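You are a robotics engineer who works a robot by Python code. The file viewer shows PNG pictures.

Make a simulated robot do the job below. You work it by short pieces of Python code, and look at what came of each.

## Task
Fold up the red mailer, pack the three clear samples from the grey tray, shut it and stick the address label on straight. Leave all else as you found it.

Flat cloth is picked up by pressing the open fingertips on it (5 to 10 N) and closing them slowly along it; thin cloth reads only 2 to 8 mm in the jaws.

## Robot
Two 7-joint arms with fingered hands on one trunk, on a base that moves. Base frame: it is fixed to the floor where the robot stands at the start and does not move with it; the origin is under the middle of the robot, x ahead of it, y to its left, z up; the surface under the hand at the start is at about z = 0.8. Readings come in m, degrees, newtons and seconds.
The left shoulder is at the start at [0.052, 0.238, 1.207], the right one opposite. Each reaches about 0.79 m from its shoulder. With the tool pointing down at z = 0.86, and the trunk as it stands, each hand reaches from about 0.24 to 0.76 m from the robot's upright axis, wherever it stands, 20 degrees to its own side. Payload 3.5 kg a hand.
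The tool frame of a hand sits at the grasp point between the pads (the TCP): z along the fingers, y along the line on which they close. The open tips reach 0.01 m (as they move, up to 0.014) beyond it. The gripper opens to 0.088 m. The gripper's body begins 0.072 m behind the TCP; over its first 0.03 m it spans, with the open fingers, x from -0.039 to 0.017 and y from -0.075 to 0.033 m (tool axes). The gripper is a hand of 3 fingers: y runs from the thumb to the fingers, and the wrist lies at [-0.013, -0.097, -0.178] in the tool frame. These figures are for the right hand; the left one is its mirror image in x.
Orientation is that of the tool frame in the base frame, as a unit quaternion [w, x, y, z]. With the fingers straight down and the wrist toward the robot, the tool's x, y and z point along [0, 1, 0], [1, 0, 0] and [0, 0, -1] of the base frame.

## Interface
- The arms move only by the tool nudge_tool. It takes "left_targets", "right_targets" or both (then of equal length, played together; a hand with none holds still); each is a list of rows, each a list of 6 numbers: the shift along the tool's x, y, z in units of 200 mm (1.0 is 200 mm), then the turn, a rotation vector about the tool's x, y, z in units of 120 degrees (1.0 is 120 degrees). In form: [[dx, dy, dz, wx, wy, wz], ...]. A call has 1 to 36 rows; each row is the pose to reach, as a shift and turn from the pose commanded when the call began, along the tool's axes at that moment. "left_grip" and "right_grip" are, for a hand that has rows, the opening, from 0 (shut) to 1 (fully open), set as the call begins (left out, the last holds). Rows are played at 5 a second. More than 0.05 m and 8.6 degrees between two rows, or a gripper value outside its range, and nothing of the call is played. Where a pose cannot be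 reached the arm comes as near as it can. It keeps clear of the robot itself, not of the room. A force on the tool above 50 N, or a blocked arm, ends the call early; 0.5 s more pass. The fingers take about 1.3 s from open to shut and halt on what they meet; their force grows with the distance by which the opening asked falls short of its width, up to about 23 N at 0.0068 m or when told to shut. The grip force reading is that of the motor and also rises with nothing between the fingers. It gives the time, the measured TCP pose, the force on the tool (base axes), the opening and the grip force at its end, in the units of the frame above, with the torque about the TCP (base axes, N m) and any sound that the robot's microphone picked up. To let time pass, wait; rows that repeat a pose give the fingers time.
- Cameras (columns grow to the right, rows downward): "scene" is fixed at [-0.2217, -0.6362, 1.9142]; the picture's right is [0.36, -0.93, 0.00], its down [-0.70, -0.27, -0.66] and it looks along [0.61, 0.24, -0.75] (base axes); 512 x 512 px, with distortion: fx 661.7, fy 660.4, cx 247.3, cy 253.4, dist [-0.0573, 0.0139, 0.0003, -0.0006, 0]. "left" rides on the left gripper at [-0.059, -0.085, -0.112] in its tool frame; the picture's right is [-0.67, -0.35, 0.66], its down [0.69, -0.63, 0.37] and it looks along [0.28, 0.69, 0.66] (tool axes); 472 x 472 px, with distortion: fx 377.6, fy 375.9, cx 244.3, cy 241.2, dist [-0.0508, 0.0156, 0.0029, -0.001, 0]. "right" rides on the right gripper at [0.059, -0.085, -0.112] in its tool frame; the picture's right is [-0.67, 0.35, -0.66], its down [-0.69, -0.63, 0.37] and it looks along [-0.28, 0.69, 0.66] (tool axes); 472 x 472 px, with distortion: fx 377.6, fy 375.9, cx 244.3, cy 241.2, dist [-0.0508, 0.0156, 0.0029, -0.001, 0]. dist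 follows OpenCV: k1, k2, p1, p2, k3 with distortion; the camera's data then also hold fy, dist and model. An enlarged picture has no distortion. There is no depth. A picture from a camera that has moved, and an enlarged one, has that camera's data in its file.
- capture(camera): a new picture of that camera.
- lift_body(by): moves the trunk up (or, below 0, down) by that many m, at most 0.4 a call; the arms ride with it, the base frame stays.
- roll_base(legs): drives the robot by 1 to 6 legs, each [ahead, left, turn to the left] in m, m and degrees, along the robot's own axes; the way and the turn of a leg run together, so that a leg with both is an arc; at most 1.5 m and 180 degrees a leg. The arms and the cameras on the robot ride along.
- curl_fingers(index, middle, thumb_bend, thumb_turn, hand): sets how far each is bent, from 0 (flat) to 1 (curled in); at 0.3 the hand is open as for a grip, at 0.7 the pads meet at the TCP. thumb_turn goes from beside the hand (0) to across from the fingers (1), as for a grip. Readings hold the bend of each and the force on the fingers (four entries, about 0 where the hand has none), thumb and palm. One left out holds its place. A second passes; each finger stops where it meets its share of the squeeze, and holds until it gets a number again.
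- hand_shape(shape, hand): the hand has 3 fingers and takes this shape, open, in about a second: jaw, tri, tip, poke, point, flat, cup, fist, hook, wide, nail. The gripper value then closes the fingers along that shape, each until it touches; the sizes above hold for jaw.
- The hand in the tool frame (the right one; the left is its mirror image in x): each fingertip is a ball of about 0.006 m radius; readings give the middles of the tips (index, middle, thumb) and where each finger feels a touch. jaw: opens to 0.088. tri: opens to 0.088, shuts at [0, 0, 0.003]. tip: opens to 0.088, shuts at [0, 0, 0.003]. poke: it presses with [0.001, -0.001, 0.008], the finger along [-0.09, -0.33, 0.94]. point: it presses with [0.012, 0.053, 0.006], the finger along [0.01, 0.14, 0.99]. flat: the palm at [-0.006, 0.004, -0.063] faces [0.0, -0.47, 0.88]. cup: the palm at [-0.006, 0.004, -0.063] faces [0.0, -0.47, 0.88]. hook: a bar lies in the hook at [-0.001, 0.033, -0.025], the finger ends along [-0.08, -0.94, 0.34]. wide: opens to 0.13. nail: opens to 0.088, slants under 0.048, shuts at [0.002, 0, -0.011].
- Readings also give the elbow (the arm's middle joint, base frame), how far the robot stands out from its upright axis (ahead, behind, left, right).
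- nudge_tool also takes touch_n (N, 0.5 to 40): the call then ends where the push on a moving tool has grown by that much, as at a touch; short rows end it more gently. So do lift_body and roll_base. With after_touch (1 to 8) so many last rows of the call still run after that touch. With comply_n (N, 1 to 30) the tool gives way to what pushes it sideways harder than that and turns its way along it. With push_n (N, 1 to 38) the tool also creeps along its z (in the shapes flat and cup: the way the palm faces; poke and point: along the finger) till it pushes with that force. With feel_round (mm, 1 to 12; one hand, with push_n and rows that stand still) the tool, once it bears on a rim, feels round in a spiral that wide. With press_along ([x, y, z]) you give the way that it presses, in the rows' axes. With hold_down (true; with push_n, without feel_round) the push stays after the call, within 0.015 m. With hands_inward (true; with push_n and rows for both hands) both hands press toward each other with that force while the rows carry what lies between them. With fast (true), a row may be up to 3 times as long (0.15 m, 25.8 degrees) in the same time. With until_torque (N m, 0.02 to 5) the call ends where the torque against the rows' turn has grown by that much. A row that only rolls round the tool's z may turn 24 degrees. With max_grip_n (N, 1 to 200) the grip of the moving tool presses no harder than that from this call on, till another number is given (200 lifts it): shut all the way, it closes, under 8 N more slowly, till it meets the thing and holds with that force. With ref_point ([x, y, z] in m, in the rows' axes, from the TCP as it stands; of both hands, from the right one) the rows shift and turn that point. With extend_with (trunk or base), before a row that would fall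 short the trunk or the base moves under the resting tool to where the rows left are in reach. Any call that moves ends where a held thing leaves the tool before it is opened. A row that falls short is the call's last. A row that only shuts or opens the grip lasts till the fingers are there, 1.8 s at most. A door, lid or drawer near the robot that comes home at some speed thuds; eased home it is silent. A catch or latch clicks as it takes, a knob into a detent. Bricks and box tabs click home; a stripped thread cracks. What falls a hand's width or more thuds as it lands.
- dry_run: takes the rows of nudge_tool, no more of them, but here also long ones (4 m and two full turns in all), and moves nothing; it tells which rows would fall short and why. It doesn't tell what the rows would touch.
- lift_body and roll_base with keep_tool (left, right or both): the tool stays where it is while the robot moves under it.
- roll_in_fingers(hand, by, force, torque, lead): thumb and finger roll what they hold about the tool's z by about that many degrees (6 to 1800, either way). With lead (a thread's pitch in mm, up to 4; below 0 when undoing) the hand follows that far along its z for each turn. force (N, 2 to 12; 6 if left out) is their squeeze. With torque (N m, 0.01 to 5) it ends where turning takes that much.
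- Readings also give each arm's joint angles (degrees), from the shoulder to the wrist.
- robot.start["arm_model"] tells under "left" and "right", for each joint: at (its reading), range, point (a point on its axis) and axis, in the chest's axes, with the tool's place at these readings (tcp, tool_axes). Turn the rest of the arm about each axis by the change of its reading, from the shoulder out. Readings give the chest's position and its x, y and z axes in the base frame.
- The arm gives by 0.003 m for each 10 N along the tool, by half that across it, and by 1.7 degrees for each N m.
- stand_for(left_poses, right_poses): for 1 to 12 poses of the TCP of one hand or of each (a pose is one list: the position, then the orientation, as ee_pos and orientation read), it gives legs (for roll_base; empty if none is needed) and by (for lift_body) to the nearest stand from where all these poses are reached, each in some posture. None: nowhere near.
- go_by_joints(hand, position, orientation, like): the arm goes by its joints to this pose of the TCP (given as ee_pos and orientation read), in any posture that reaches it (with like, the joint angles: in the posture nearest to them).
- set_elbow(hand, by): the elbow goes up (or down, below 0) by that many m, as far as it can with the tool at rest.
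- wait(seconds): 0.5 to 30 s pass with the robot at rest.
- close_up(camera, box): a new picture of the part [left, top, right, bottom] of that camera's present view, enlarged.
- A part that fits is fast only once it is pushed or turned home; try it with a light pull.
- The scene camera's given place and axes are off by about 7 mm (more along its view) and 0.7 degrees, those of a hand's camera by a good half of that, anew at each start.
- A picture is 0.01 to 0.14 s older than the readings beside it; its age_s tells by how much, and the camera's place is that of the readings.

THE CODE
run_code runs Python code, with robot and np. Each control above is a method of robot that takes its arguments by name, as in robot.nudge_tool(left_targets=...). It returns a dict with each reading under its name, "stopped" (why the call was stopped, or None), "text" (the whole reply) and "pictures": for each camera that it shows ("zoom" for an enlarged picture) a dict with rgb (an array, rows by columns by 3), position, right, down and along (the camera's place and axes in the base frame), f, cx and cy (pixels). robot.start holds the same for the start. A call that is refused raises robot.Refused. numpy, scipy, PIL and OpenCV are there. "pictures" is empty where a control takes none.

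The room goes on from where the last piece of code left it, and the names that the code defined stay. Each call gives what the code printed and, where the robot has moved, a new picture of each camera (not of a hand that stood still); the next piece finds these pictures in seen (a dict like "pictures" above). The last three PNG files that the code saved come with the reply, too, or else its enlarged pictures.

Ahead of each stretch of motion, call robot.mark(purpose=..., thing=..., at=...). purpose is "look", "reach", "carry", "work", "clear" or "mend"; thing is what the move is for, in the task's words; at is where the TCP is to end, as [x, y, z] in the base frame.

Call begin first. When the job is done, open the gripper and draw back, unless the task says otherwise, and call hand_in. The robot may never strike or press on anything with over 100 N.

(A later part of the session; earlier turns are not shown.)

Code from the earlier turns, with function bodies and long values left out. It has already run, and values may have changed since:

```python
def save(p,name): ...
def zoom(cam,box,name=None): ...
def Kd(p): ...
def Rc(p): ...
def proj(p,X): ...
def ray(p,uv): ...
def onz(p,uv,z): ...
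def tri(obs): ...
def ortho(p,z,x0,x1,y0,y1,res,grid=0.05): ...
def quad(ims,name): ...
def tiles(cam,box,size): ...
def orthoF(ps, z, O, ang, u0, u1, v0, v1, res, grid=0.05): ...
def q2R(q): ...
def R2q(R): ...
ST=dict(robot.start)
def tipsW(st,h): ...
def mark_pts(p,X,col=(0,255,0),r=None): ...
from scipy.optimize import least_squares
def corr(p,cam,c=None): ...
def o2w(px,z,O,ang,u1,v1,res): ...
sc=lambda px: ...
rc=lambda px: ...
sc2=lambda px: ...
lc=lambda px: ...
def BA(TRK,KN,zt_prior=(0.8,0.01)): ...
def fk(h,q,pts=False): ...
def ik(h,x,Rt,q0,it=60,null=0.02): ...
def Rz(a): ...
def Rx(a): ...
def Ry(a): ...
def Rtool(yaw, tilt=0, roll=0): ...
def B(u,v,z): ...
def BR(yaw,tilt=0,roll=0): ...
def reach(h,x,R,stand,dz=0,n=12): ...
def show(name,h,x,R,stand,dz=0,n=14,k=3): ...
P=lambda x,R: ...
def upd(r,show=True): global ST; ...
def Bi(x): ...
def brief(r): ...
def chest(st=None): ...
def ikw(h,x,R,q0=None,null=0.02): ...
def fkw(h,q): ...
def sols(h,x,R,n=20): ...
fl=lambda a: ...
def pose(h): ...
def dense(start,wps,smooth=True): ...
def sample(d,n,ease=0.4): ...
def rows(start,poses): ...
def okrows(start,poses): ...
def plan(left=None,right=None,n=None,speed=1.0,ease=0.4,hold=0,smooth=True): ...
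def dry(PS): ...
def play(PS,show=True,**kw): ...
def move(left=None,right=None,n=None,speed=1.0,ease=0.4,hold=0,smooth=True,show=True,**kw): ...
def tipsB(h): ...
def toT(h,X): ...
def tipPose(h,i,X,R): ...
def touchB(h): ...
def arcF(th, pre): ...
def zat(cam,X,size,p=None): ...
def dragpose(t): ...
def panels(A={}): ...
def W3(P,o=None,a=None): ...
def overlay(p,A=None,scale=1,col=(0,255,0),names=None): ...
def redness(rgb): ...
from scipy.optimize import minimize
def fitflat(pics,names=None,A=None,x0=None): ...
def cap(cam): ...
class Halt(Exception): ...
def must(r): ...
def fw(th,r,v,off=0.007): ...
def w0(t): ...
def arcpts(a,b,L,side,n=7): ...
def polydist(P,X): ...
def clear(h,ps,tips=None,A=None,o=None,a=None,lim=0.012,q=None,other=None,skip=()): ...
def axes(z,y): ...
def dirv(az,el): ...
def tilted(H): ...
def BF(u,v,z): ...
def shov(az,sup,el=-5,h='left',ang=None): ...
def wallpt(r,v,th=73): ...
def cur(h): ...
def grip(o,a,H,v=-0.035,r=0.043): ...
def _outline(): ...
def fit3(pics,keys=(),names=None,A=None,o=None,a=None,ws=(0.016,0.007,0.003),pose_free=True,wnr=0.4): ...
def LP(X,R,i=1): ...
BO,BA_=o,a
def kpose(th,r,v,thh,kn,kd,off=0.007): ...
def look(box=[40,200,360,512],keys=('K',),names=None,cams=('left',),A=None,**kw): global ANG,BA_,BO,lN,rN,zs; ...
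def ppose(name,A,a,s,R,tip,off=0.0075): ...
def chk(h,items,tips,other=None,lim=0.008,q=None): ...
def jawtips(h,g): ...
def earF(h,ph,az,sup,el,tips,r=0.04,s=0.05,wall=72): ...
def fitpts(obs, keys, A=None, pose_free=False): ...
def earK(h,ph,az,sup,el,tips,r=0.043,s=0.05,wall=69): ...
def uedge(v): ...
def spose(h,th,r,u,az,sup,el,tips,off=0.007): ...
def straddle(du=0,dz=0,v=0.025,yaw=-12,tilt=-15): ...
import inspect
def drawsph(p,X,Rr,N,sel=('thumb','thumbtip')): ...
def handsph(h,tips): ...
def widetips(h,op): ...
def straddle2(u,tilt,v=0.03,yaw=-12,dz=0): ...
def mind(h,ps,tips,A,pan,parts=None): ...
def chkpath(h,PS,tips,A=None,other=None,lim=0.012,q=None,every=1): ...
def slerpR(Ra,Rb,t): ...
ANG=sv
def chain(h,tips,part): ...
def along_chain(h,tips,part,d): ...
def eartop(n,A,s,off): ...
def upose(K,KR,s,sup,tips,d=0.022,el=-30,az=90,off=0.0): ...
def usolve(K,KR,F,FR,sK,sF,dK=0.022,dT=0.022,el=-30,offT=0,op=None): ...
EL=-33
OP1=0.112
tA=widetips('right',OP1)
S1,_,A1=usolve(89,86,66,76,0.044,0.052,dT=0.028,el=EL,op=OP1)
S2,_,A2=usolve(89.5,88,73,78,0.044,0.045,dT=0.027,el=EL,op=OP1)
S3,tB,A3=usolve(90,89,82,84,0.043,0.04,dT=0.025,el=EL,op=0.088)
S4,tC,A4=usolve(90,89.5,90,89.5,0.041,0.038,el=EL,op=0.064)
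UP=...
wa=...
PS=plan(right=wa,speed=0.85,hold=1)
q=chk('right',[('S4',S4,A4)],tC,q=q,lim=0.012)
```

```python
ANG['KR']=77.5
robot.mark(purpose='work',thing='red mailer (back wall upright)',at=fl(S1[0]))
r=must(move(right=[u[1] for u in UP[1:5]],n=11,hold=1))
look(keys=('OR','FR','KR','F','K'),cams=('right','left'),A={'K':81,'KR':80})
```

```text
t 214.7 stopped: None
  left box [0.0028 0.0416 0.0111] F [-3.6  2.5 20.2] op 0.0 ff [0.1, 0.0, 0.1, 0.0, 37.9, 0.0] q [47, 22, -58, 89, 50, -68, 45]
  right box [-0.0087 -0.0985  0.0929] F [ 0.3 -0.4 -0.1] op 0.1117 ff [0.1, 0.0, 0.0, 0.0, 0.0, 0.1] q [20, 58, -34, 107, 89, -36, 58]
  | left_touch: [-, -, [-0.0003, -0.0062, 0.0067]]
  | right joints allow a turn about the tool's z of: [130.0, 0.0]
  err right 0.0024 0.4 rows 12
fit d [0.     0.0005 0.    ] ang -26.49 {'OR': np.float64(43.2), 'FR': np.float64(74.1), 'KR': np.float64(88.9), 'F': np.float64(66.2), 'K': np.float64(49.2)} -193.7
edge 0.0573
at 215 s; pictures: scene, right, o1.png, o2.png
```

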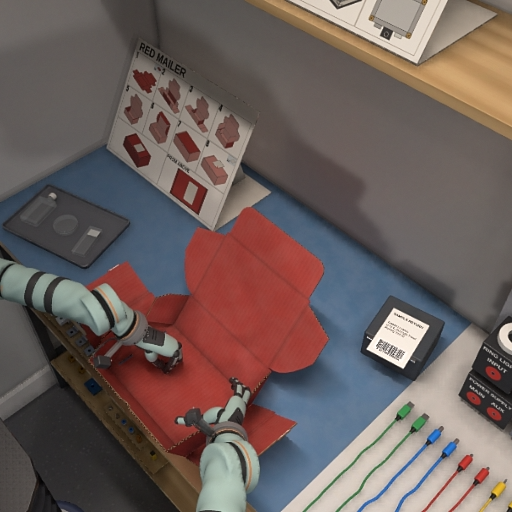

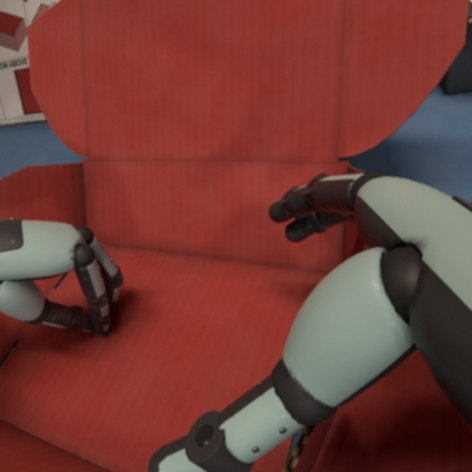

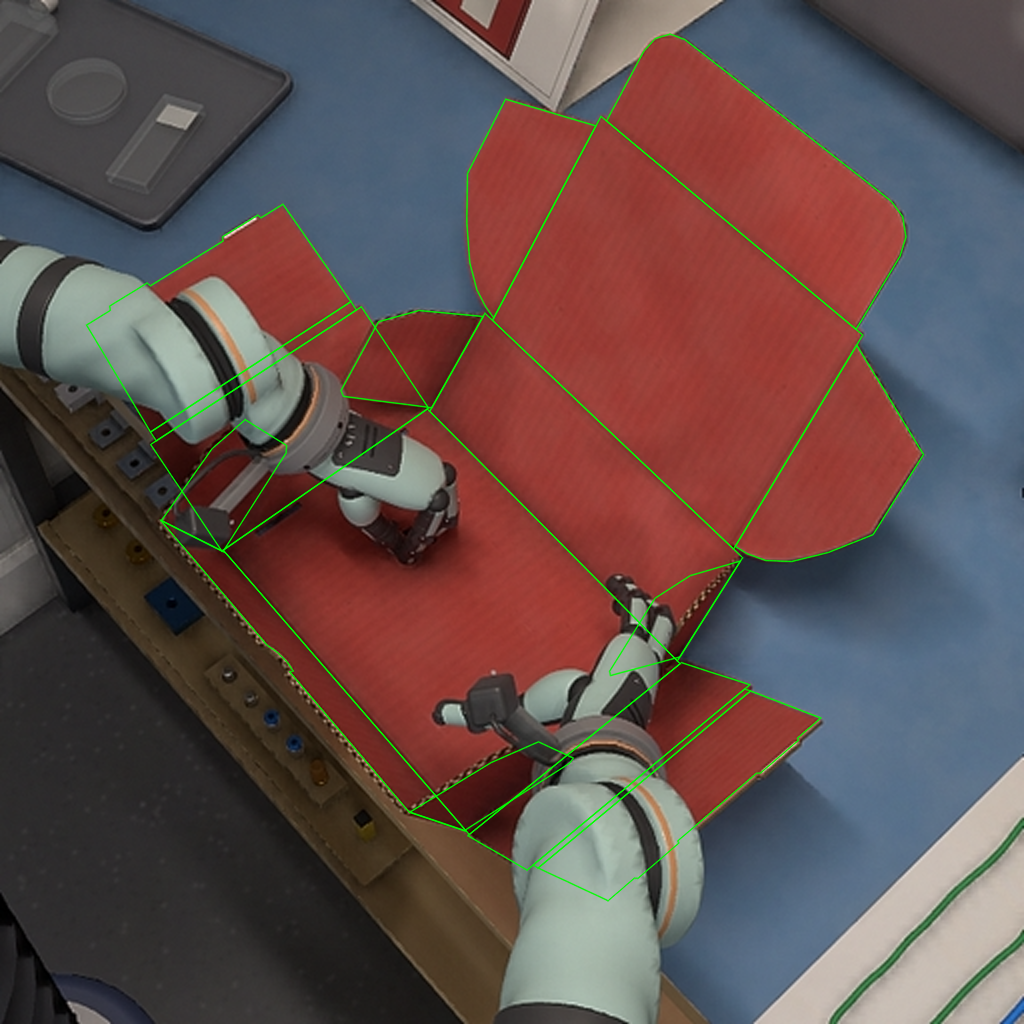

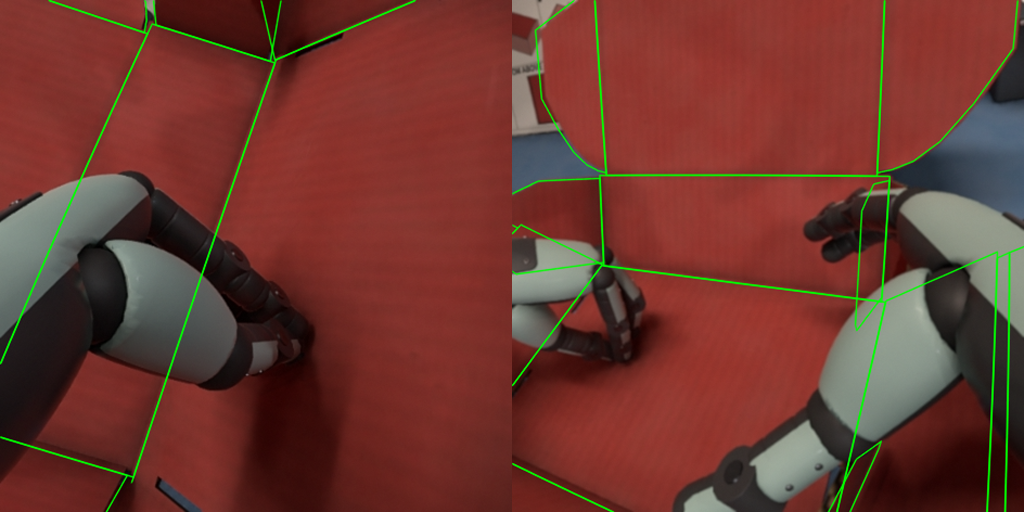

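```python
X=B(0.07,-0.14,0.07)
z1=zat('scene',X,100);z2=zat('right',X,240);z3=zat('left',B(0.079,-0.13,0.03),200)
out=[z1,z2,z3]
im=z1
for kr,col in((45,(0,255,0)),(60,(255,255,0)),(75,(0,255,255))):
    im={**im,'rgb':overlay(im,{**ANG,'KR':kr},names=['KR'],col=col)}
quad(out+[im],'a.png');print(tipsB('right').round(4))
```

```text
[[ 0.054  -0.0991  0.0886]
 [ 0.0518 -0.1054  0.0767]
 [-0.0696 -0.1054  0.1074]]
at 215 s; pictures: a.png
```

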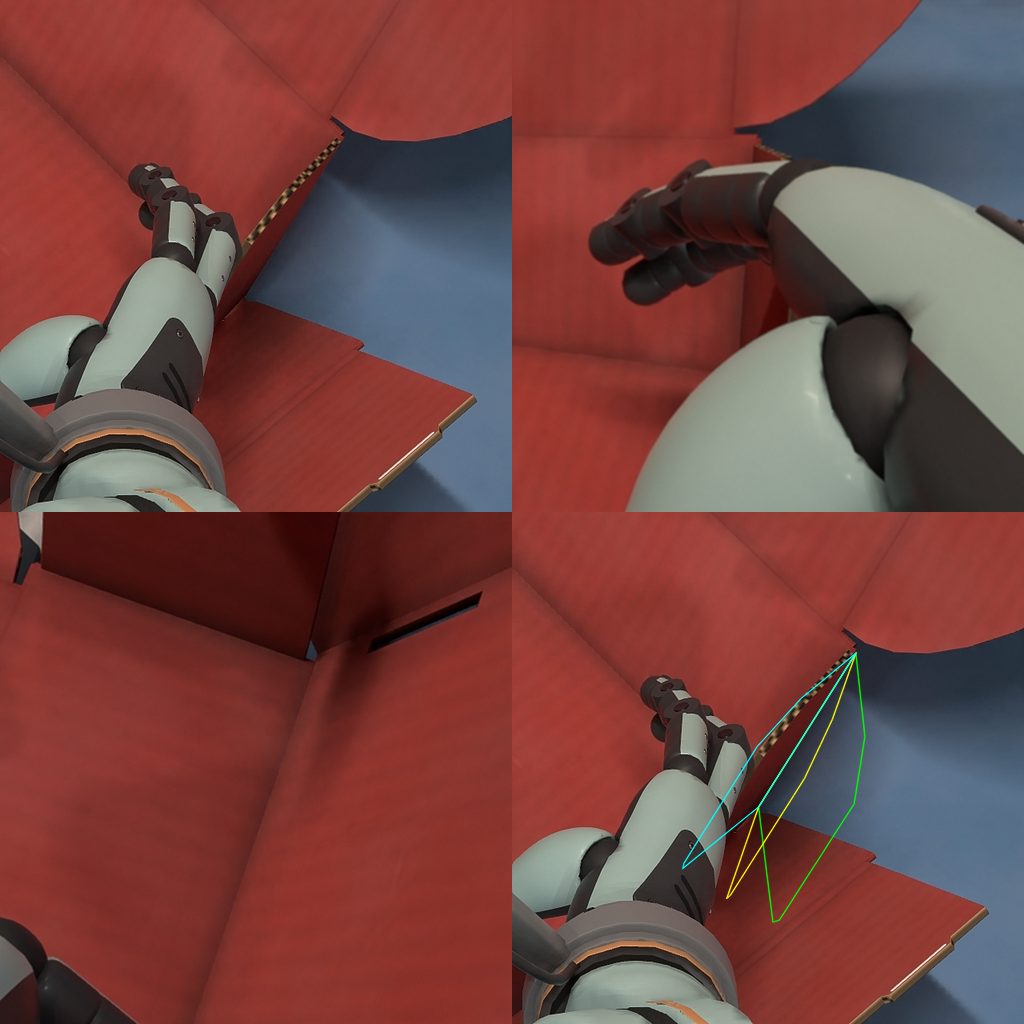

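```python
ANG.update(K=49.2,KR=73,FR=76,F=66.2)
def slope(ps,tips,part,d,n,A):
    c0,_=along_chain('right',tips,part,d+0.008);c1,_=along_chain('right',tips,part,max(d-0.008,0));a=ps[1]@(c1-c0)
    panels(A);F=panels.FR[n];Rw=Rz(BA_)@F[0];sg={'FR':1,'KR':-1}[n];up=Rw[:,0]*sg;inn=Rw[:,2]
    return round(np.degrees(np.arctan2(-a@up,a@inn)),0)
for el in(-10,-15):
  print('el',el)
  for a in[dict(K=89,KR=86,F=66,FR=80,sK=0.050,sF=0.048,dK=0.02,dT=0.068,op=0.13),dict(K=90,KR=89,F=76,FR=84,sK=0.046,sF=0.04,dK=0.02,dT=0.062,op=0.11),dict(K=90,KR=90,F=90,FR=90,sK=0.042,sF=0.04,dK=0.024,dT=0.06,op=0.07)]:
    ps,t,A=usolve(el=el,**a);qq,e=ikw('right',*ps);print('   ',qq.round(),round(e,4),clear('right',ps,t,A,q=qq,lim=0.012),slope(ps,t,'middle',a['dK'],'KR',A),slope(ps,t,'thumb',a['dT'],'FR',A))
```

```text
el -10
K 89 F 66 tcp [-0.021  -0.077   0.0908] az 74.5 sup 3.4 op/sF 0.0571 0.0
    [  2.  40. -26. 108.  65.  -7.  58.] 0.0 {'thumb-FR': 2, 'palm-FR': 9, 'middle-KR': 1, 'middletip-KR': 2} 10.0 -6.0
K 90 F 76 tcp [-0.0124 -0.0797  0.0865] az 71.7 sup -0.9 op/sF 0.0451 0.0
    [  2.  39. -28. 106.  63.  -1.  54.] 0.0001 {'thumb-FR': 1, 'middle-KR': 0, 'middletip-KR': 4, 'wrist-OR': 10, 'wrist-SR': 9, 'palm-IR': 11, 'wrist-IR': 5} 8.0 7.0
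K 90 F 90 tcp [ 0.008  -0.0825  0.0819] az 64.1 sup -8.6 op/sF 0.0384 0.0
    [  1.  31. -24. 102.  50.   2.  53.] 0.0 {'thumb-FR': 1, 'middle-KR': 1, 'middletip-KR': 7, 'palm-OR': 8, 'wrist-OR': -3, 'palm-SR': 8, 'wrist-SR': -3, 'palm-IR': 8, 'wrist-IR': -4} 7.0 15.0
el -15
K 89 F 66 tcp [-0.0221 -0.0777  0.0865] az 75.4 sup 1.8 op/sF 0.0573 0.0
    [  1.  40. -24. 109.  59. -13.  63.] 0.0 {'thumb-FR': 2, 'palm-FR': 10, 'middle-KR': 1, 'middletip-KR': 2} 15.0 -2.0
K 90 F 76 tcp [-0.0131 -0.0802  0.0827] az 72.3 sup -2.8 op/sF 0.0452 0.0
    [  2.  38. -25. 107.  56.  -8.  59.] 0.0 {'thumb-FR': 1, 'middle-KR': 0, 'middletip-KR': 3, 'wrist-IR': 7} 13.0 12.0
K 90 F 90 tcp [ 0.0076 -0.0829  0.0784] az 64.2 sup -11.2 op/sF 0.0384 0.0
    [  1.  30. -21. 103.  44.  -4.  56.] 0.0 {'thumb-FR': 0, 'middle-KR': 1, 'middletip-KR': 6, 'palm-OR': 12, 'wrist-OR': 1, 'palm-SR': 11, 'wrist-SR': 0, 'palm-IR': 11, 'wrist-IR': -1} 13.0 20.0
at 215 s; pictures: none, as the robot has not moved
```

```python
EL=-10;tA=widetips('right',0.13)
S1,_,A1=usolve(89,86,66,80,0.051,0.052,dK=0.018,dT=0.068,el=EL,op=0.13)
S2,_,A2=usolve(89.5,88,73,82,0.047,0.045,dK=0.018,dT=0.066,el=EL,op=0.13)
UP=[upose(K,KR,s,sup,tA,el=el,az=az,off=off,d=d) for K,KR,s,sup,az,off,el,d in[(49,73,0.044,26,58,0.014,-12,0.02),(49,73,0.044,26,58,0,-12,0.02),(60,76,0.044,24,61,0,-11,0.02),(72,79,0.045,21,66,0,-10,0.02),(82,83,0.047,17,71,0,-10,0.019),(88,86,0.050,13,74,0,-10,0.018)]]
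p1,R1=pose('right')
wa=[(p1+Rz(BA_)@np.array([-0.003,0.003,0.028]),R1),(B(0.02,-0.085,0.14),slerpR(R1,UP[0][1][1],0.65)),(UP[0][1][0]+Rz(BA_)@np.array([-0.004,0.0,0.016]),UP[0][1][1]),UP[0][1]]
PS=plan(right=wa,speed=0.8,hold=1)
q=chkpath('right',PS['right'],tA,lim=0.012,other=('left',pose('left'),None))
q=chk('right',UP+[('S1',S1,A1),('S2',S2,A2)],tA,q=q,lim=0.014,other=('left',pose('left'),None))
print([slope(ps,tA,'middle',0.02,'KR',A) for _,ps,A in UP])
dry(PS)
```

```text
K 89 F 66 tcp [-0.0226 -0.0774  0.09  ] az 73.1 sup 2.4 op/sF 0.0539 0.0
K 89.5 F 73 tcp [-0.0199 -0.0756  0.0861] az 72.9 sup -0.8 op/sF 0.0417 0.0
0 [-0.011 -0.096  0.117] [ 21  60 -33 110  88 -37  62] 0.0 {}
1 [-0.011 -0.096  0.125] [ 20  60 -32 112  83 -36  69] 0.0 {}
2 [-0.009 -0.095  0.13 ] [ 18  59 -30 114  76 -35  79] 0.0 {}
3 [-0.004 -0.093  0.134] [ 15  56 -27 115  67 -37  89] 0.0 {}
4 [ 0.003 -0.091  0.136] [ 13  51 -24 116  60 -40  98] 0.0 {}
5 [ 0.012 -0.088  0.138] [ 11  45 -21 117  53 -43 106] 0.0 {}
6 [ 0.021 -0.085  0.14 ] [ 10  39 -18 117  47 -47 112] 0.0 {}
7 [ 0.041 -0.08   0.143] [ 11  33 -16 115  43 -51 117] 0.0 {}
8 [ 0.063 -0.077  0.144] [ 13  27 -15 112  38 -53 121] 0.0 {}
9 [ 0.078 -0.075  0.145] [ 14  23 -13 110  34 -55 124] 0.0 {}
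10 [ 0.084 -0.075  0.129] [ 14  21 -13 107  32 -52 123] 0.0 {'middle-KR': 11}
11 [ 0.084 -0.075  0.129] [ 14  21 -13 107  32 -52 122] 0.0 {'middle-KR': 11}
49 [ 0.084 -0.075  0.129] [ 14  21 -13 107  33 -52 122] 0.0 {'middle-KR': 11}
49 [ 0.075 -0.075  0.119] [ 12  20 -13 107  31 -50 121] 0.0 {'index-KR': 13, 'middle-KR': -2, 'middletip-KR': 3}
60 [ 0.053 -0.074  0.12 ] [  9  23 -15 111  34 -46 117] 0.0 {'middle-KR': 0, 'middletip-KR': 2}
72 [ 0.025 -0.075  0.117] [  6  30 -17 113  38 -38 111] 0.0 {'indextip-KR': 14, 'middle-KR': 0, 'middletip-KR': 1}
82 [ 0.    -0.076  0.11 ] [  3  37 -21 113  42 -27 103] 0.0 {'indextip-KR': 13, 'middle-KR': 1, 'middletip-KR': 1}
88 [-0.017 -0.077  0.102] [  3  42 -25 113  42 -18  96] 0.0 {'palm-FR': 9, 'indextip-KR': 13, 'middle-KR': 1, 'middletip-KR': 1}
S1 [-0.023 -0.077  0.09 ] [  2  41 -28 109  36  -4  86] 0.0 {'thumb-FR': 1, 'palm-FR': 8, 'middle-KR': 1, 'middletip-KR': 2}
S2 [-0.02  -0.076  0.086] [  2  41 -29 106  33   0  84] 0.0 {'thumb-F': 13, 'thumbtip-F': 9, 'middle-FR': 13, 'thumb-FR': 0, 'palm-FR': 8, 'middle-KR': 1, 'middletip-KR': 2, 'wrist-OR': 13, 'wrist-SR': 13, 'wrist-IR': 10}
[np.float64(-57.0), np.float64(-57.0), np.float64(-26.0), np.float64(3.0), np.float64(14.0), np.float64(16.0)]
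dry: every row is in reach
right fingertips at the last pose, as now bent (base frame): [[0.382, -0.418, 0.91], [0.377, -0.414, 0.897], [0.33, -0.316, 0.958]]
at 215 s; pictures: scene
```

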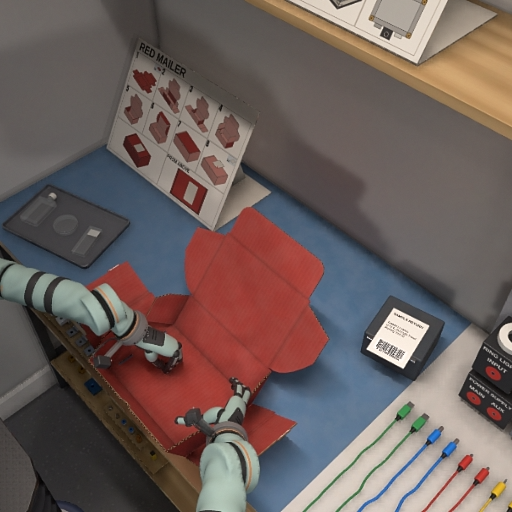

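```python
for K,KR,sup in[(49,73,24),(60,76,22),(72,79,19),(82,83,16)]:
    for el in(-8,-14,-20):
        print(K,el,[(az,slope(upose(K,KR,0.045,sup,tA,el=el,az=az,d=0.022)[1],tA,'middle',0.022,'KR',{**ANG,'K':K,'KR':KR})) for az in(70,76,82,88,94,100)])
```

```text
49 -8 [(70, np.float64(-37.0)), (76, np.float64(-27.0)), (82, np.float64(-19.0)), (88, np.float64(-12.0)), (94, np.float64(-6.0)), (100, np.float64(-1.0))]
49 -14 [(70, np.float64(-32.0)), (76, np.float64(-22.0)), (82, np.float64(-14.0)), (88, np.float64(-7.0)), (94, np.float64(-1.0)), (100, np.float64(4.0))]
49 -20 [(70, np.float64(-27.0)), (76, np.float64(-16.0)), (82, np.float64(-8.0)), (88, np.float64(-1.0)), (94, np.float64(4.0)), (100, np.float64(9.0))]
60 -8 [(70, np.float64(-20.0)), (76, np.float64(-13.0)), (82, np.float64(-8.0)), (88, np.float64(-3.0)), (94, np.float64(1.0)), (100, np.float64(4.0))]
60 -14 [(70, np.float64(-11.0)), (76, np.float64(-5.0)), (82, np.float64(-1.0)), (88, np.float64(3.0)), (94, np.float64(6.0)), (100, np.float64(9.0))]
60 -20 [(70, np.float64(-0.0)), (76, np.float64(4.0)), (82, np.float64(7.0)), (88, np.float64(10.0)), (94, np.float64(13.0)), (100, np.float64(15.0))]
72 -8 [(70, np.float64(-2.0)), (76, np.float64(1.0)), (82, np.float64(3.0)), (88, np.float64(5.0)), (94, np.float64(6.0)), (100, np.float64(8.0))]
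72 -14 [(70, np.float64(9.0)), (76, np.float64(10.0)), (82, np.float64(11.0)), (88, np.float64(12.0)), (94, np.float64(13.0)), (100, np.float64(14.0))]
72 -20 [(70, np.float64(20.0)), (76, np.float64(19.0)), (82, np.float64(19.0)), (88, np.float64(19.0)), (94, np.float64(19.0)), (100, np.float64(19.0))]
82 -8 [(70, np.float64(10.0)), (76, np.float64(10.0)), (82, np.float64(10.0)), (88, np.float64(10.0)), (94, np.float64(10.0)), (100, np.float64(10.0))]
82 -14 [(70, np.float64(20.0)), (76, np.float64(18.0)), (82, np.float64(17.0)), (88, np.float64(16.0)), (94, np.float64(16.0)), (100, np.float64(16.0))]
82 -20 [(70, np.float64(29.0)), (76, np.float64(26.0)), (82, np.float64(24.0)), (88, np.float64(23.0)), (94, np.float64(22.0)), (100, np.float64(21.0))]
at 215 s; pictures: none, as the robot has not moved
```

```python
UP=[upose(K,KR,s,sup,tA,el=el,az=az,off=off,d=d) for K,KR,s,sup,az,off,el,d in[(49,73,0.042,26,86,0.014,-15,0.022),(49,73,0.042,26,86,0,-15,0.022),(60,76,0.042,24,83,0,-11,0.022),(72,79,0.044,21,79,0,-8,0.022),(82,83,0.047,17,76,0,-7,0.021),(88,86,0.050,13,74,0,-8,0.02)]]
wa=[(p1+Rz(BA_)@np.array([-0.002,0.003,0.030]),slerpR(R1,UP[0][1][1],0.25)),(B(0.025,-0.092,0.142),slerpR(R1,UP[0][1][1],0.8)),(UP[0][1][0]+Rz(BA_)@np.array([-0.004,0.0,0.012]),UP[0][1][1]),UP[0][1]]
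PS=plan(right=wa,speed=0.7)
q=chkpath('right',PS['right'],tA,lim=0.012,other=('left',pose('left'),None))
q=chk('right',UP+[('S1',S1,A1),('S2',S2,A2)],tA,q=q,lim=0.014,other=('left',pose('left'),None))
print([slope(ps,tA,'middle',0.022,'KR',A) for _,ps,A in UP])
dry(PS)
```

```text
0 [-0.01  -0.097  0.11 ] [ 20  59 -33 108  88 -36  63] 0.0 {}
1 [-0.011 -0.096  0.124] [ 19  60 -31 111  87 -35  69] 0.0 {}
2 [-0.004 -0.095  0.133] [ 19  59 -31 111  86 -35  75] 0.0 {}
3 [ 0.01  -0.094  0.14 ] [ 21  58 -30 109  85 -35  80] 0.0 {}
4 [ 0.027 -0.092  0.142] [ 22  56 -30 106  85 -34  83] 0.0 {}
5 [ 0.054 -0.09   0.139] [ 25  53 -31 101  87 -34  83] 0.0 {}
6 [ 0.062 -0.09   0.125] [ 26  51 -31  97  89 -34  80] 0.0 {}
49 [ 0.062 -0.09   0.125] [ 26  51 -31  97  89 -34  80] 0.0 {'middle-KR': 14}
49 [ 0.053 -0.09   0.115] [ 24  50 -32  98  88 -32  79] 0.0 {'index-KR': 14, 'middle-KR': 1, 'middletip-KR': 3}
60 [ 0.036 -0.087  0.119] [ 19  50 -30 102  82 -27  81] 0.0 {'middle-KR': 0, 'middletip-KR': 3}
72 [ 0.016 -0.084  0.118] [ 12  46 -26 107  70 -22  86] 0.0 {'middle-KR': 0, 'middletip-KR': 3, 'wrist-IR': 12}
82 [-0.003 -0.08   0.111] [  5  42 -24 110  61 -20  86] 0.0 {'index-KR': 14, 'indextip-KR': 14, 'middle-KR': 0, 'middletip-KR': 3}
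88 [-0.016 -0.076  0.103] [  1  38 -22 111  54 -18  83] 0.0 {'palm-FR': 7, 'index-KR': 14, 'indextip-KR': 13, 'middle-KR': 1, 'middletip-KR': 2}
S1 [-0.023 -0.077  0.09 ] [  1  40 -27 108  50  -5  72] 0.0 {'thumb-FR': 1, 'palm-FR': 8, 'middle-KR': 1, 'middletip-KR': 2}
S2 [-0.02  -0.076  0.086] [  2  41 -29 106  48   0  69] 0.0 {'thumb-F': 13, 'thumbtip-F': 9, 'middle-FR': 13, 'thumb-FR': 0, 'palm-FR': 8, 'middle-KR': 1, 'middletip-KR': 2, 'wrist-OR': 13, 'wrist-SR': 13, 'wrist-IR': 10}
[np.float64(-6.0), np.float64(-6.0), np.float64(-2.0), np.float64(4.0), np.float64(9.0), np.float64(14.0)]
dry: every row is in reach
right fingertips at the last pose, as now bent (base frame): [[0.378, -0.406, 0.907], [0.371, -0.405, 0.894], [0.285, -0.338, 0.953]]
at 215 s; pictures: scene
```

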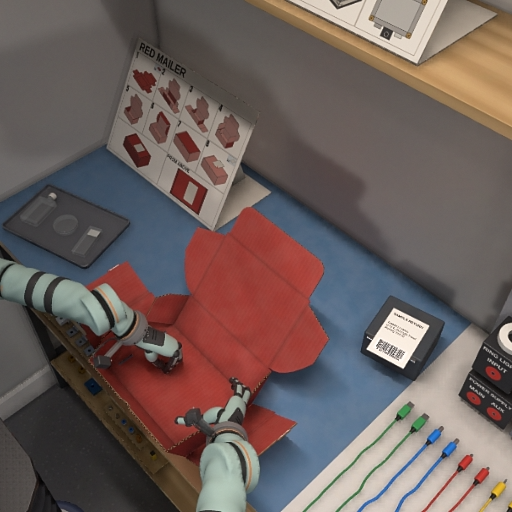

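```python
robot.mark(purpose='mend',thing='red mailer (back right ear slipped; finger back on its top edge)',at=fl(UP[0][1][0]))
r=must(play(PS,right_grip=1.0))
print(ST['right_fingertips'])
robot.mark(purpose='work',thing='red mailer (back wall upright)',at=fl(S1[0]))
r=must(move(right=[u[1] for u in UP[1:4]],n=8,hold=1))
look(keys=('OR','FR','KR','F','K'),cams=('right','left'),A={'K':70,'KR':78})
```

```text
t 216.7 stopped: None
  left box [0.0028 0.0411 0.0111] F [-4.5  1.9 20. ] op 0.0 ff [0.0, 0.1, 0.0, 0.0, 38.5, 0.1] q [47, 22, -58, 89, 50, -68, 45]
  right box [ 0.0639 -0.0898  0.1264] F [-0.4  0.3  0. ] op 0.1295 ff [0.0, 0.0, 0.1, 0.0, 0.1, 0.1] q [25, 51, -31, 98, 88, -34, 81]
  | left_touch: [-, -, [0.0, -0.0057, 0.0062]]
  | right joints allow a turn about the tool's z of: [110.0, -10.0]
  err right 0.0023 0.3 rows 7
[[0.0047, 0.0699, -0.0121], [-0.0083, 0.0711, -0.011], [0.0, -0.071, -0.0122]]
t 218.8 stopped: None
  left box [0.0026 0.0411 0.011 ] F [-4.6  2.1 20.7] op 0.0 ff [0.0, 0.0, 0.0, 0.1, 38.3, 0.0] q [47, 22, -58, 89, 50, -68, 45]
  right box [ 0.0133 -0.0854  0.1184] F [ 0.6 -0.   1.2] op 0.1295 ff [0.1, 1.0, 0.1, 0.0, 0.1, 0.1] q [10, 45, -25, 108, 69, -24, 87]
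  | left_touch: [-, -, [0.0004, -0.0048, 0.0065]]
  | right_touch: [-, [-0.0147, 0.0739, -0.0267], -]
  | right joints allow a turn about the tool's z of: [120.0, -10.0]
  err right 0.0034 0.2 rows 9
fit d [-0.     -0.0003  0.    ] ang -26.57 {'OR': np.float64(43.4), 'FR': np.float64(75.3), 'KR': np.float64(78.7), 'F': np.float64(66.3), 'K': np.float64(69.4)} -163.3
edge 0.0572
at 219 s; pictures: scene, right, o1.png, o2.png
```

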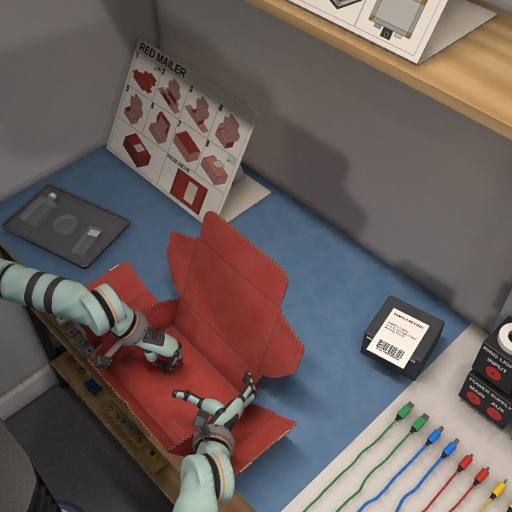

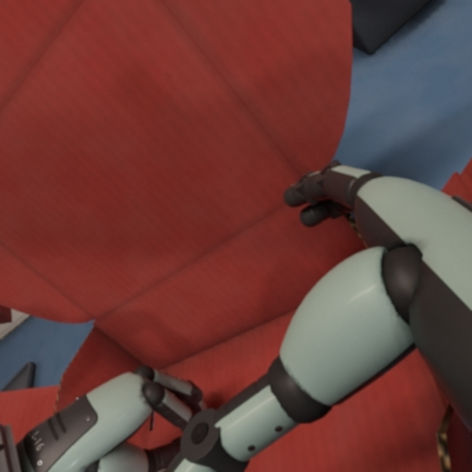

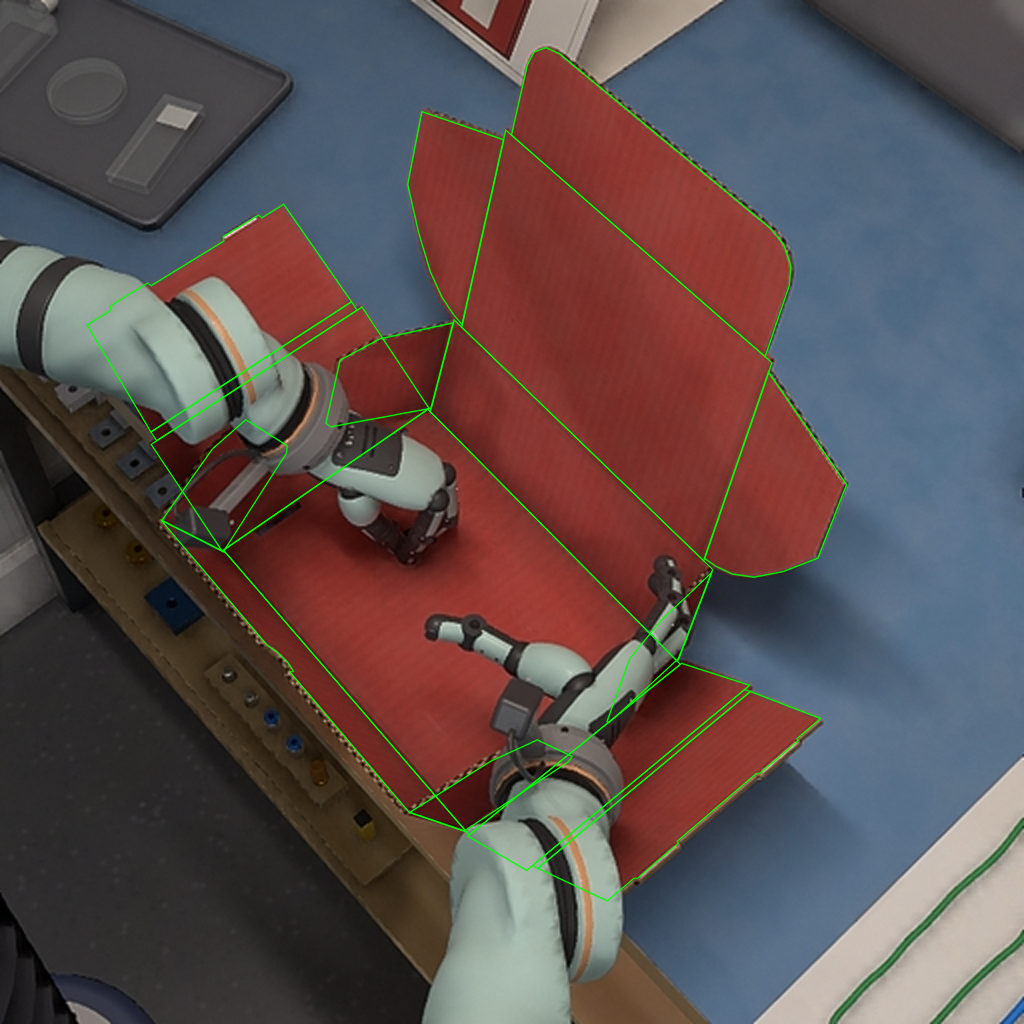

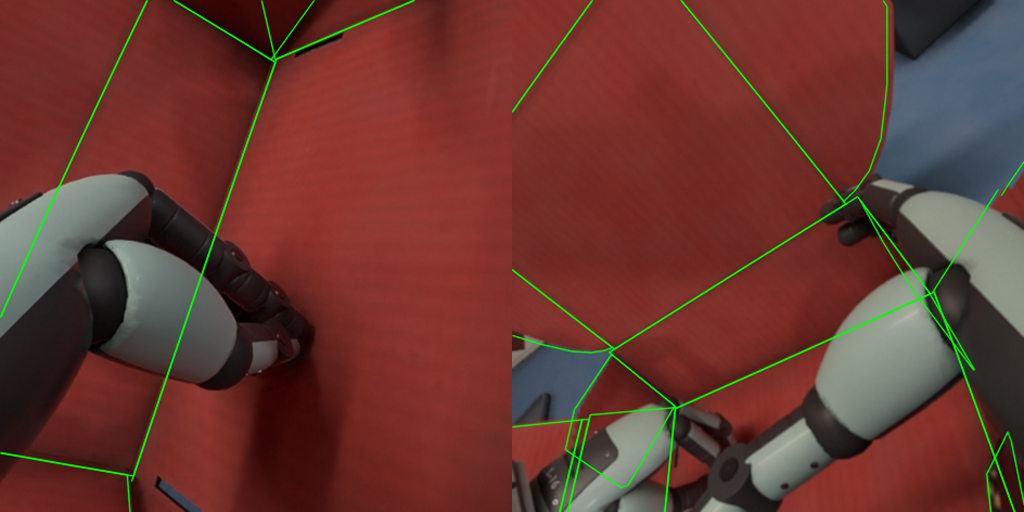

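```python
def touchB(h):
    p,R=pose(h);return [None if t is None else Bi(p+R@np.array(t)).round(4) for t in ST[h+'_touch']]
def inpanel(n,Xb,A=None):
    panels(ANG if A is None else A);F=panels.FR[n];return (F[0].T@(np.array(Xb)-F[1])).round(4)
tb=touchB('right');print(tb,inpanel('KR',tb[1]),tipsB('right').round(4))
print(along_chain('right',tA,'middle',0.016),along_chain('right',tA,'middle',0.022))
```

```text
[None, array([ 0.0702, -0.1285,  0.0826]), None] [-0.0733  0.0377 -0.0006] [[ 0.0765 -0.1122  0.0999]
 [ 0.073  -0.1122  0.0873]
 [-0.0534 -0.0811  0.1449]]
(array([-0.00985015,  0.06476831, -0.02599576]), np.float64(0.006)) (array([-0.01017625,  0.06188326, -0.0312401 ]), np.float64(0.006))
at 219 s; pictures: none, as the robot has not moved
```

```python
src=inspect.getsource(handsph).replace("t[i],0.074,1,9)","t[i],0.081,1,9)");exec(src)
tA=np.array(ST['right_fingertips'])
print(along_chain('right',tA,'middle',0.018),clear('right',pose('right'),tA,lim=0.004))
EL=-9
S1,_,A1=usolve(88.5,86,66,79,0.048,0.052,dK=0.022,dT=0.068,el=EL,op=0.13)
S2,_,A2=usolve(89,88,73,82,0.046,0.045,dK=0.022,dT=0.066,el=EL,op=0.13)
UP=[upose(K,KR,s,sup,tA,el=el,az=az,off=off,d=d) for K,KR,s,sup,az,off,el,d in[(76,80,0.042,19,77,0,-8,0.021),(83,83,0.046,16,75,0,-8,0.022),(88,86,0.048,12,74,0,-8,0.022)]]
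q=chk('right',UP+[('S1',S1,A1),('S2',S2,A2)],tA,lim=0.014,other=('left',pose('left'),None))
print([slope(ps,tA,'middle',0.022,'KR',A) for _,ps,A in UP])
```

```text
(array([-0.00925102,  0.06995979, -0.02885203]), np.float64(0.006)) {'middle-KR': -1, 'middletip-KR': 1}
K 88.5 F 66 tcp [-0.026  -0.0751  0.091 ] az 77.5 sup 3.0 op/sF 0.0548 0.0
K 89 F 73 tcp [-0.0246 -0.0726  0.0865] az 76.2 sup -0.5 op/sF 0.04 0.0
76 [ 0.005 -0.079  0.116] [  7  42 -23 110  63 -24  88] 0.0 {'index-KR': 13, 'middle-KR': 0, 'middletip-KR': 4}
83 [-0.009 -0.075  0.11 ] [  3  38 -21 112  56 -23  87] 0.0 {'palm-FR': 11, 'index-KR': 13, 'middle-KR': 0, 'middletip-KR': 4}
88 [-0.019 -0.072  0.102] [  1  37 -22 112  53 -18  82] 0.0 {'middle-FR': 14, 'palm-FR': 3, 'index-KR': 13, 'middle-KR': 1, 'middletip-KR': 5}
S1 [-0.026 -0.075  0.091] [  6  48 -35 107  55   3  70] 0.0 {'thumb-FR': 2, 'palm-FR': 6, 'middle-KR': 1, 'middletip-KR': 6, 'wrist-IR': 9}
S2 [-0.025 -0.073  0.087] [  6  47 -36 106  52   6  67] 0.0 {'thumb-F': 10, 'thumbtip-F': 7, 'middle-FR': 10, 'thumb-FR': 0, 'palm-FR': 5, 'middle-KR': 1, 'middletip-KR': 6, 'palm-OR': 13, 'wrist-OR': 11, 'palm-SR': 13, 'wrist-SR': 10, 'palm-IR': 12, 'wrist-IR': 7}
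[np.float64(3.0), np.float64(7.0), np.float64(8.0)]
at 219 s; pictures: none, as the robot has not moved
```

```python
robot.mark(purpose='work',thing='red mailer (front and back walls upright)',at=fl(S2[0]))
r=must(move(right=[u[1] for u in UP]+[S1,(S1[0]*0.5+S2[0]*0.5,slerpR(S1[1],S2[1],0.5))],n=10,hold=1))
look(keys=('OR','FR','F','K'),cams=('right','left'),A={'K':87,'KR':86,'F':68})
tb=touchB('right');print(tb,[None if t is None else inpanel(n,t) for t,n in zip(tb,('KR','KR','FR'))])
```

```text
t 221.2 stopped: None
  left box [0.0025 0.0415 0.011 ] F [-4.5  2.1 19.6] op 0.0 ff [0.0, 0.0, 0.0, 0.0, 38.4, 0.0] q [47, 22, -58, 89, 50, -68, 45]
  right box [-0.0244 -0.0729  0.0876] F [-0.8  0.1 -0.4] op 0.1295 ff [0.0, 0.0, 0.0, 0.1, 0.0, 0.1] q [6, 46, -34, 107, 50, 3, 72]
  | left_touch: [-, -, [0.0001, -0.0051, 0.0057]]
  | right joints allow a turn about the tool's z of: [150.0, -360.0]
  err right 0.0018 0.2 rows 11
fit d [-0.0002 -0.0004  0.    ] ang -26.53 {'OR': np.float64(41.9), 'FR': np.float64(75.6), 'F': np.float64(66.5), 'K': np.float64(86.9)} -90.8
edge 0.057
[None, array([ 0.0409, -0.1173,  0.0758]), None] [None, array([-0.0726,  0.0418,  0.0061]), None]
at 221 s; pictures: scene, right, o1.png, o2.png
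```

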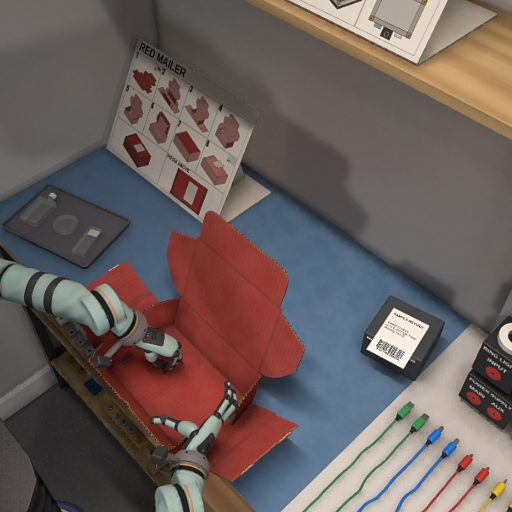

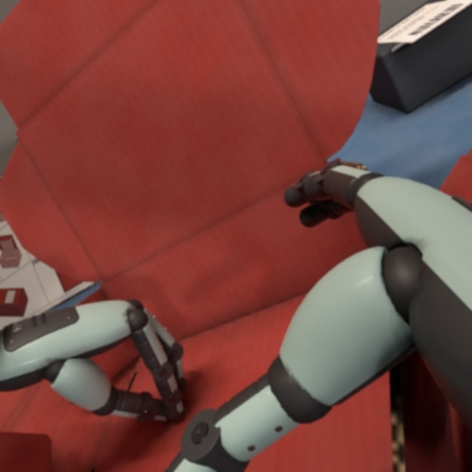

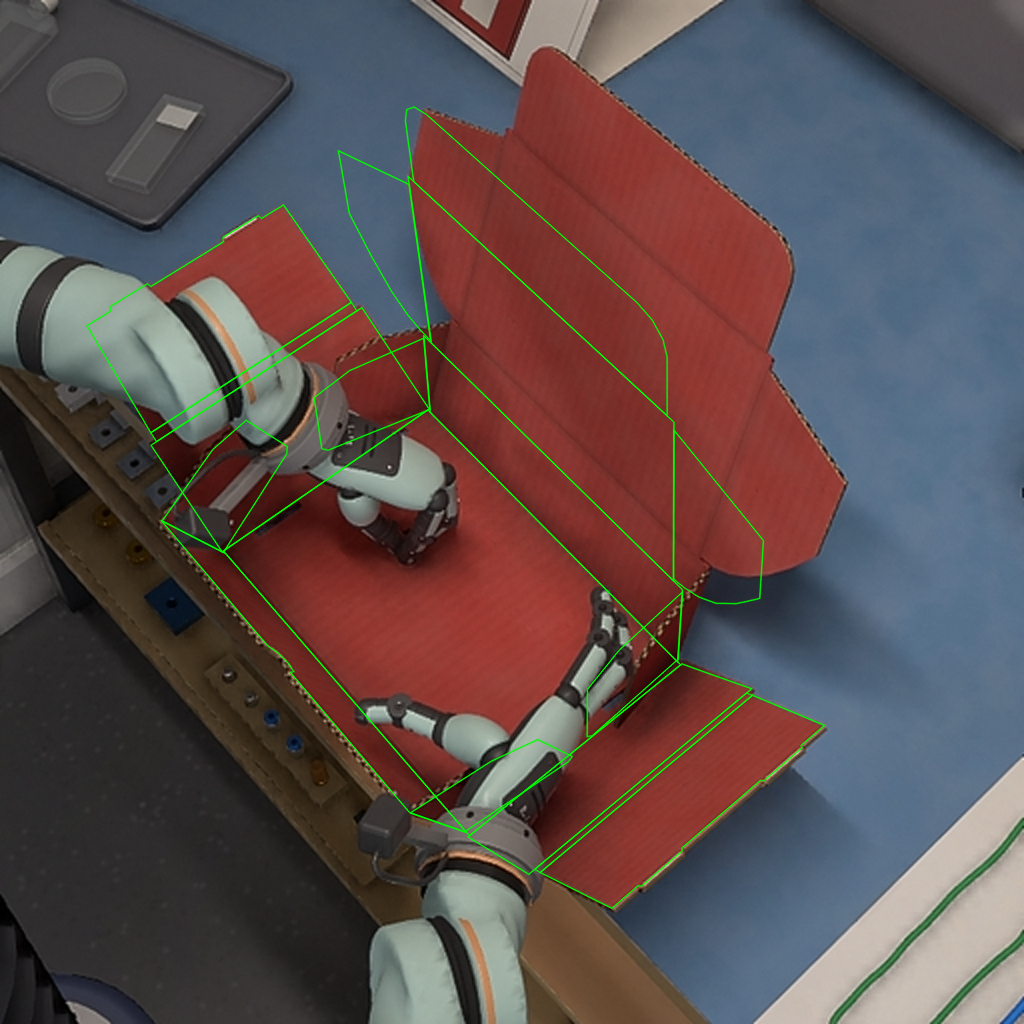

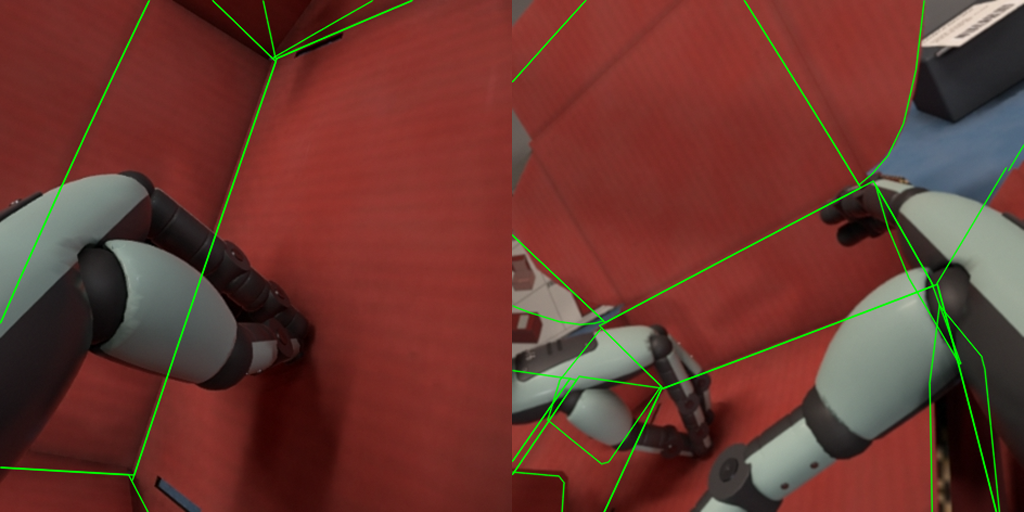

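```python
def simear(lean0,kw,ke,mu,bw=0.0,be=0.0,verbose=False):
    # lean (deg from upright), psi (deg inward); corner against the inner wall's underside
    def C(ph,ps):
        ph,ps=np.radians([ph,ps]);a=0.06*np.cos(ps);return np.array([a*np.cos(ph)-0.0745*np.sin(ph),0.0025+0.06*np.sin(ps),0.0745*np.cos(ph)+a*np.sin(ph)])
    def frame(b):
        h=np.radians(b/2);bb=np.radians(b);o=np.array([0,0.0065*np.sin(h),0.079+0.0065*np.cos(h)]);t=np.array([0,np.sin(bb),np.cos(bb)]);n=np.array([0,np.cos(bb),-np.sin(bb)]);return o,t,n
    def loc(c,b):
        o,t,n=frame(b);return np.array([c[0],(c-o)@t]),(c-o)@n-0.0025
    ph,ps=lean0,0.;N=0.;out=[];b0=0
    for b in np.arange(2,150,2.):
        p0,_=loc(C(ph,ps),b0)
        E=lambda x:np.radians(1)*(0.5*kw*(x[0]-lean0)**2+0.5*ke*(x[1]+13)**2+bw*np.hypot(x[0]-ph,0.01)+be*np.hypot(x[1]-ps,0.01))
        # for a trial normal force N: minimise E + mu N slip - N gap ; find N with gap=0
        def sol(N):
            f=lambda x:1e3*(E(x)+mu*N*np.sqrt(((loc(C(*x),b)[0]-p0)**2).sum()+1e-11)-N*loc(C(*x),b)[1])
            s=minimize(f,[ph,ps],method='L-BFGS-B',bounds=[(-1.3,lean0+10),(0,95)]);return s.x,loc(C(*s.x),b)[1]
        x,g=sol(0.)
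        if g<0:
            lo,hi=0,40
            for it in range(11):
                N=(lo+hi)/2;x,g=sol(N)
                if g<0: lo=N
                else: hi=N
            x,g=sol(hi);N=hi
        else: N=0
        ph,ps=x;b0=b
        if b%20==0: out.append((int(b),round(ph),round(ps),round(N,1)))
        if ps>80 or N>39: out.append(('fail',b));break
    return out
for lean in(16,21,24):
    for kw,ke,mu in((0.0037,0.001,0.3),(0.0037,0.0006,0.3),(0.0037,0.0006,0.6)):
        print(lean,kw,ke,mu,simear(lean,kw,ke,mu,0.01,0.003))
```

```text
16 0.0037 0.001 0.3 [(20, 16, 2, 0.3), (40, 16, 5, 0.6), (60, 14, 9, 1.0), (80, 10, 12, 1.7), (100, 7, 0, 0.9), (120, 7, 0, 0.4), (140, 7, 0, 0.4)]
16 0.0037 0.0006 0.3 [(20, 16, 2, 0.1), (40, 16, 5, 0.2), (60, 14, 9, 0.7), (80, 10, 14, 1.6), (100, 7, 0, 0.4), (120, 7, 0, 0.4), (140, 7, 0, 0.4)]
16 0.0037 0.0006 0.6 [(20, 16, 3, 0.1), (40, 15, 6, 0.5), (60, 14, 10, 0.2), (80, -1, 13, 10.4), (100, 7, 0, 0.3), (120, 7, 0, 0.3), (140, 7, 0, 0.3)]
21 0.0037 0.001 0.3 [(20, 21, 3, 0.3), (40, 21, 7, 0.3), (60, 18, 14, 1.2), (80, 11, 21, 2.7), (100, 7, 0, 0.6), (120, 7, 0, 0.6), (140, 7, 0, 0.7)]
21 0.0037 0.0006 0.3 [(20, 21, 4, 0.3), (40, 21, 8, 0.2), (60, 19, 14, 0.9), (80, 13, 23, 2.3), (100, 7, 0, 0.6), (120, 7, 0, 0.6), (140, 7, 0, 0.7)]
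21 0.0037 0.0006 0.6 [(20, 21, 3, 0.2), (40, 21, 7, 0.1), (60, 19, 14, 0.2), (80, 11, 15, 0.4), ('fail', np.float64(90.0))]
24 0.0037 0.001 0.3 [(20, 24, 4, 0.4), (40, 24, 8, 0.5), (60, 22, 16, 1.3), (80, 14, 26, 3.3), (100, 7, 0, 0.7), (120, 7, 0, 0.8), (140, 7, 0, 0.9)]
24 0.0037 0.0006 0.3 [(20, 24, 4, 0.1), (40, 24, 10, 0.4), (60, 22, 17, 0.9), (80, 16, 29, 2.7), (100, 7, 0, 0.7), (120, 7, 0, 0.8), (140, 7, 0, 0.9)]
24 0.0037 0.0006 0.6 [(20, 24, 4, 0.3), (40, 24, 9, 0.6), (60, 21, 17, 0.2), (80, -1, 39, 22.7), ('fail', np.float64(84.0))]
at 221 s; pictures: none, as the robot has not moved
```

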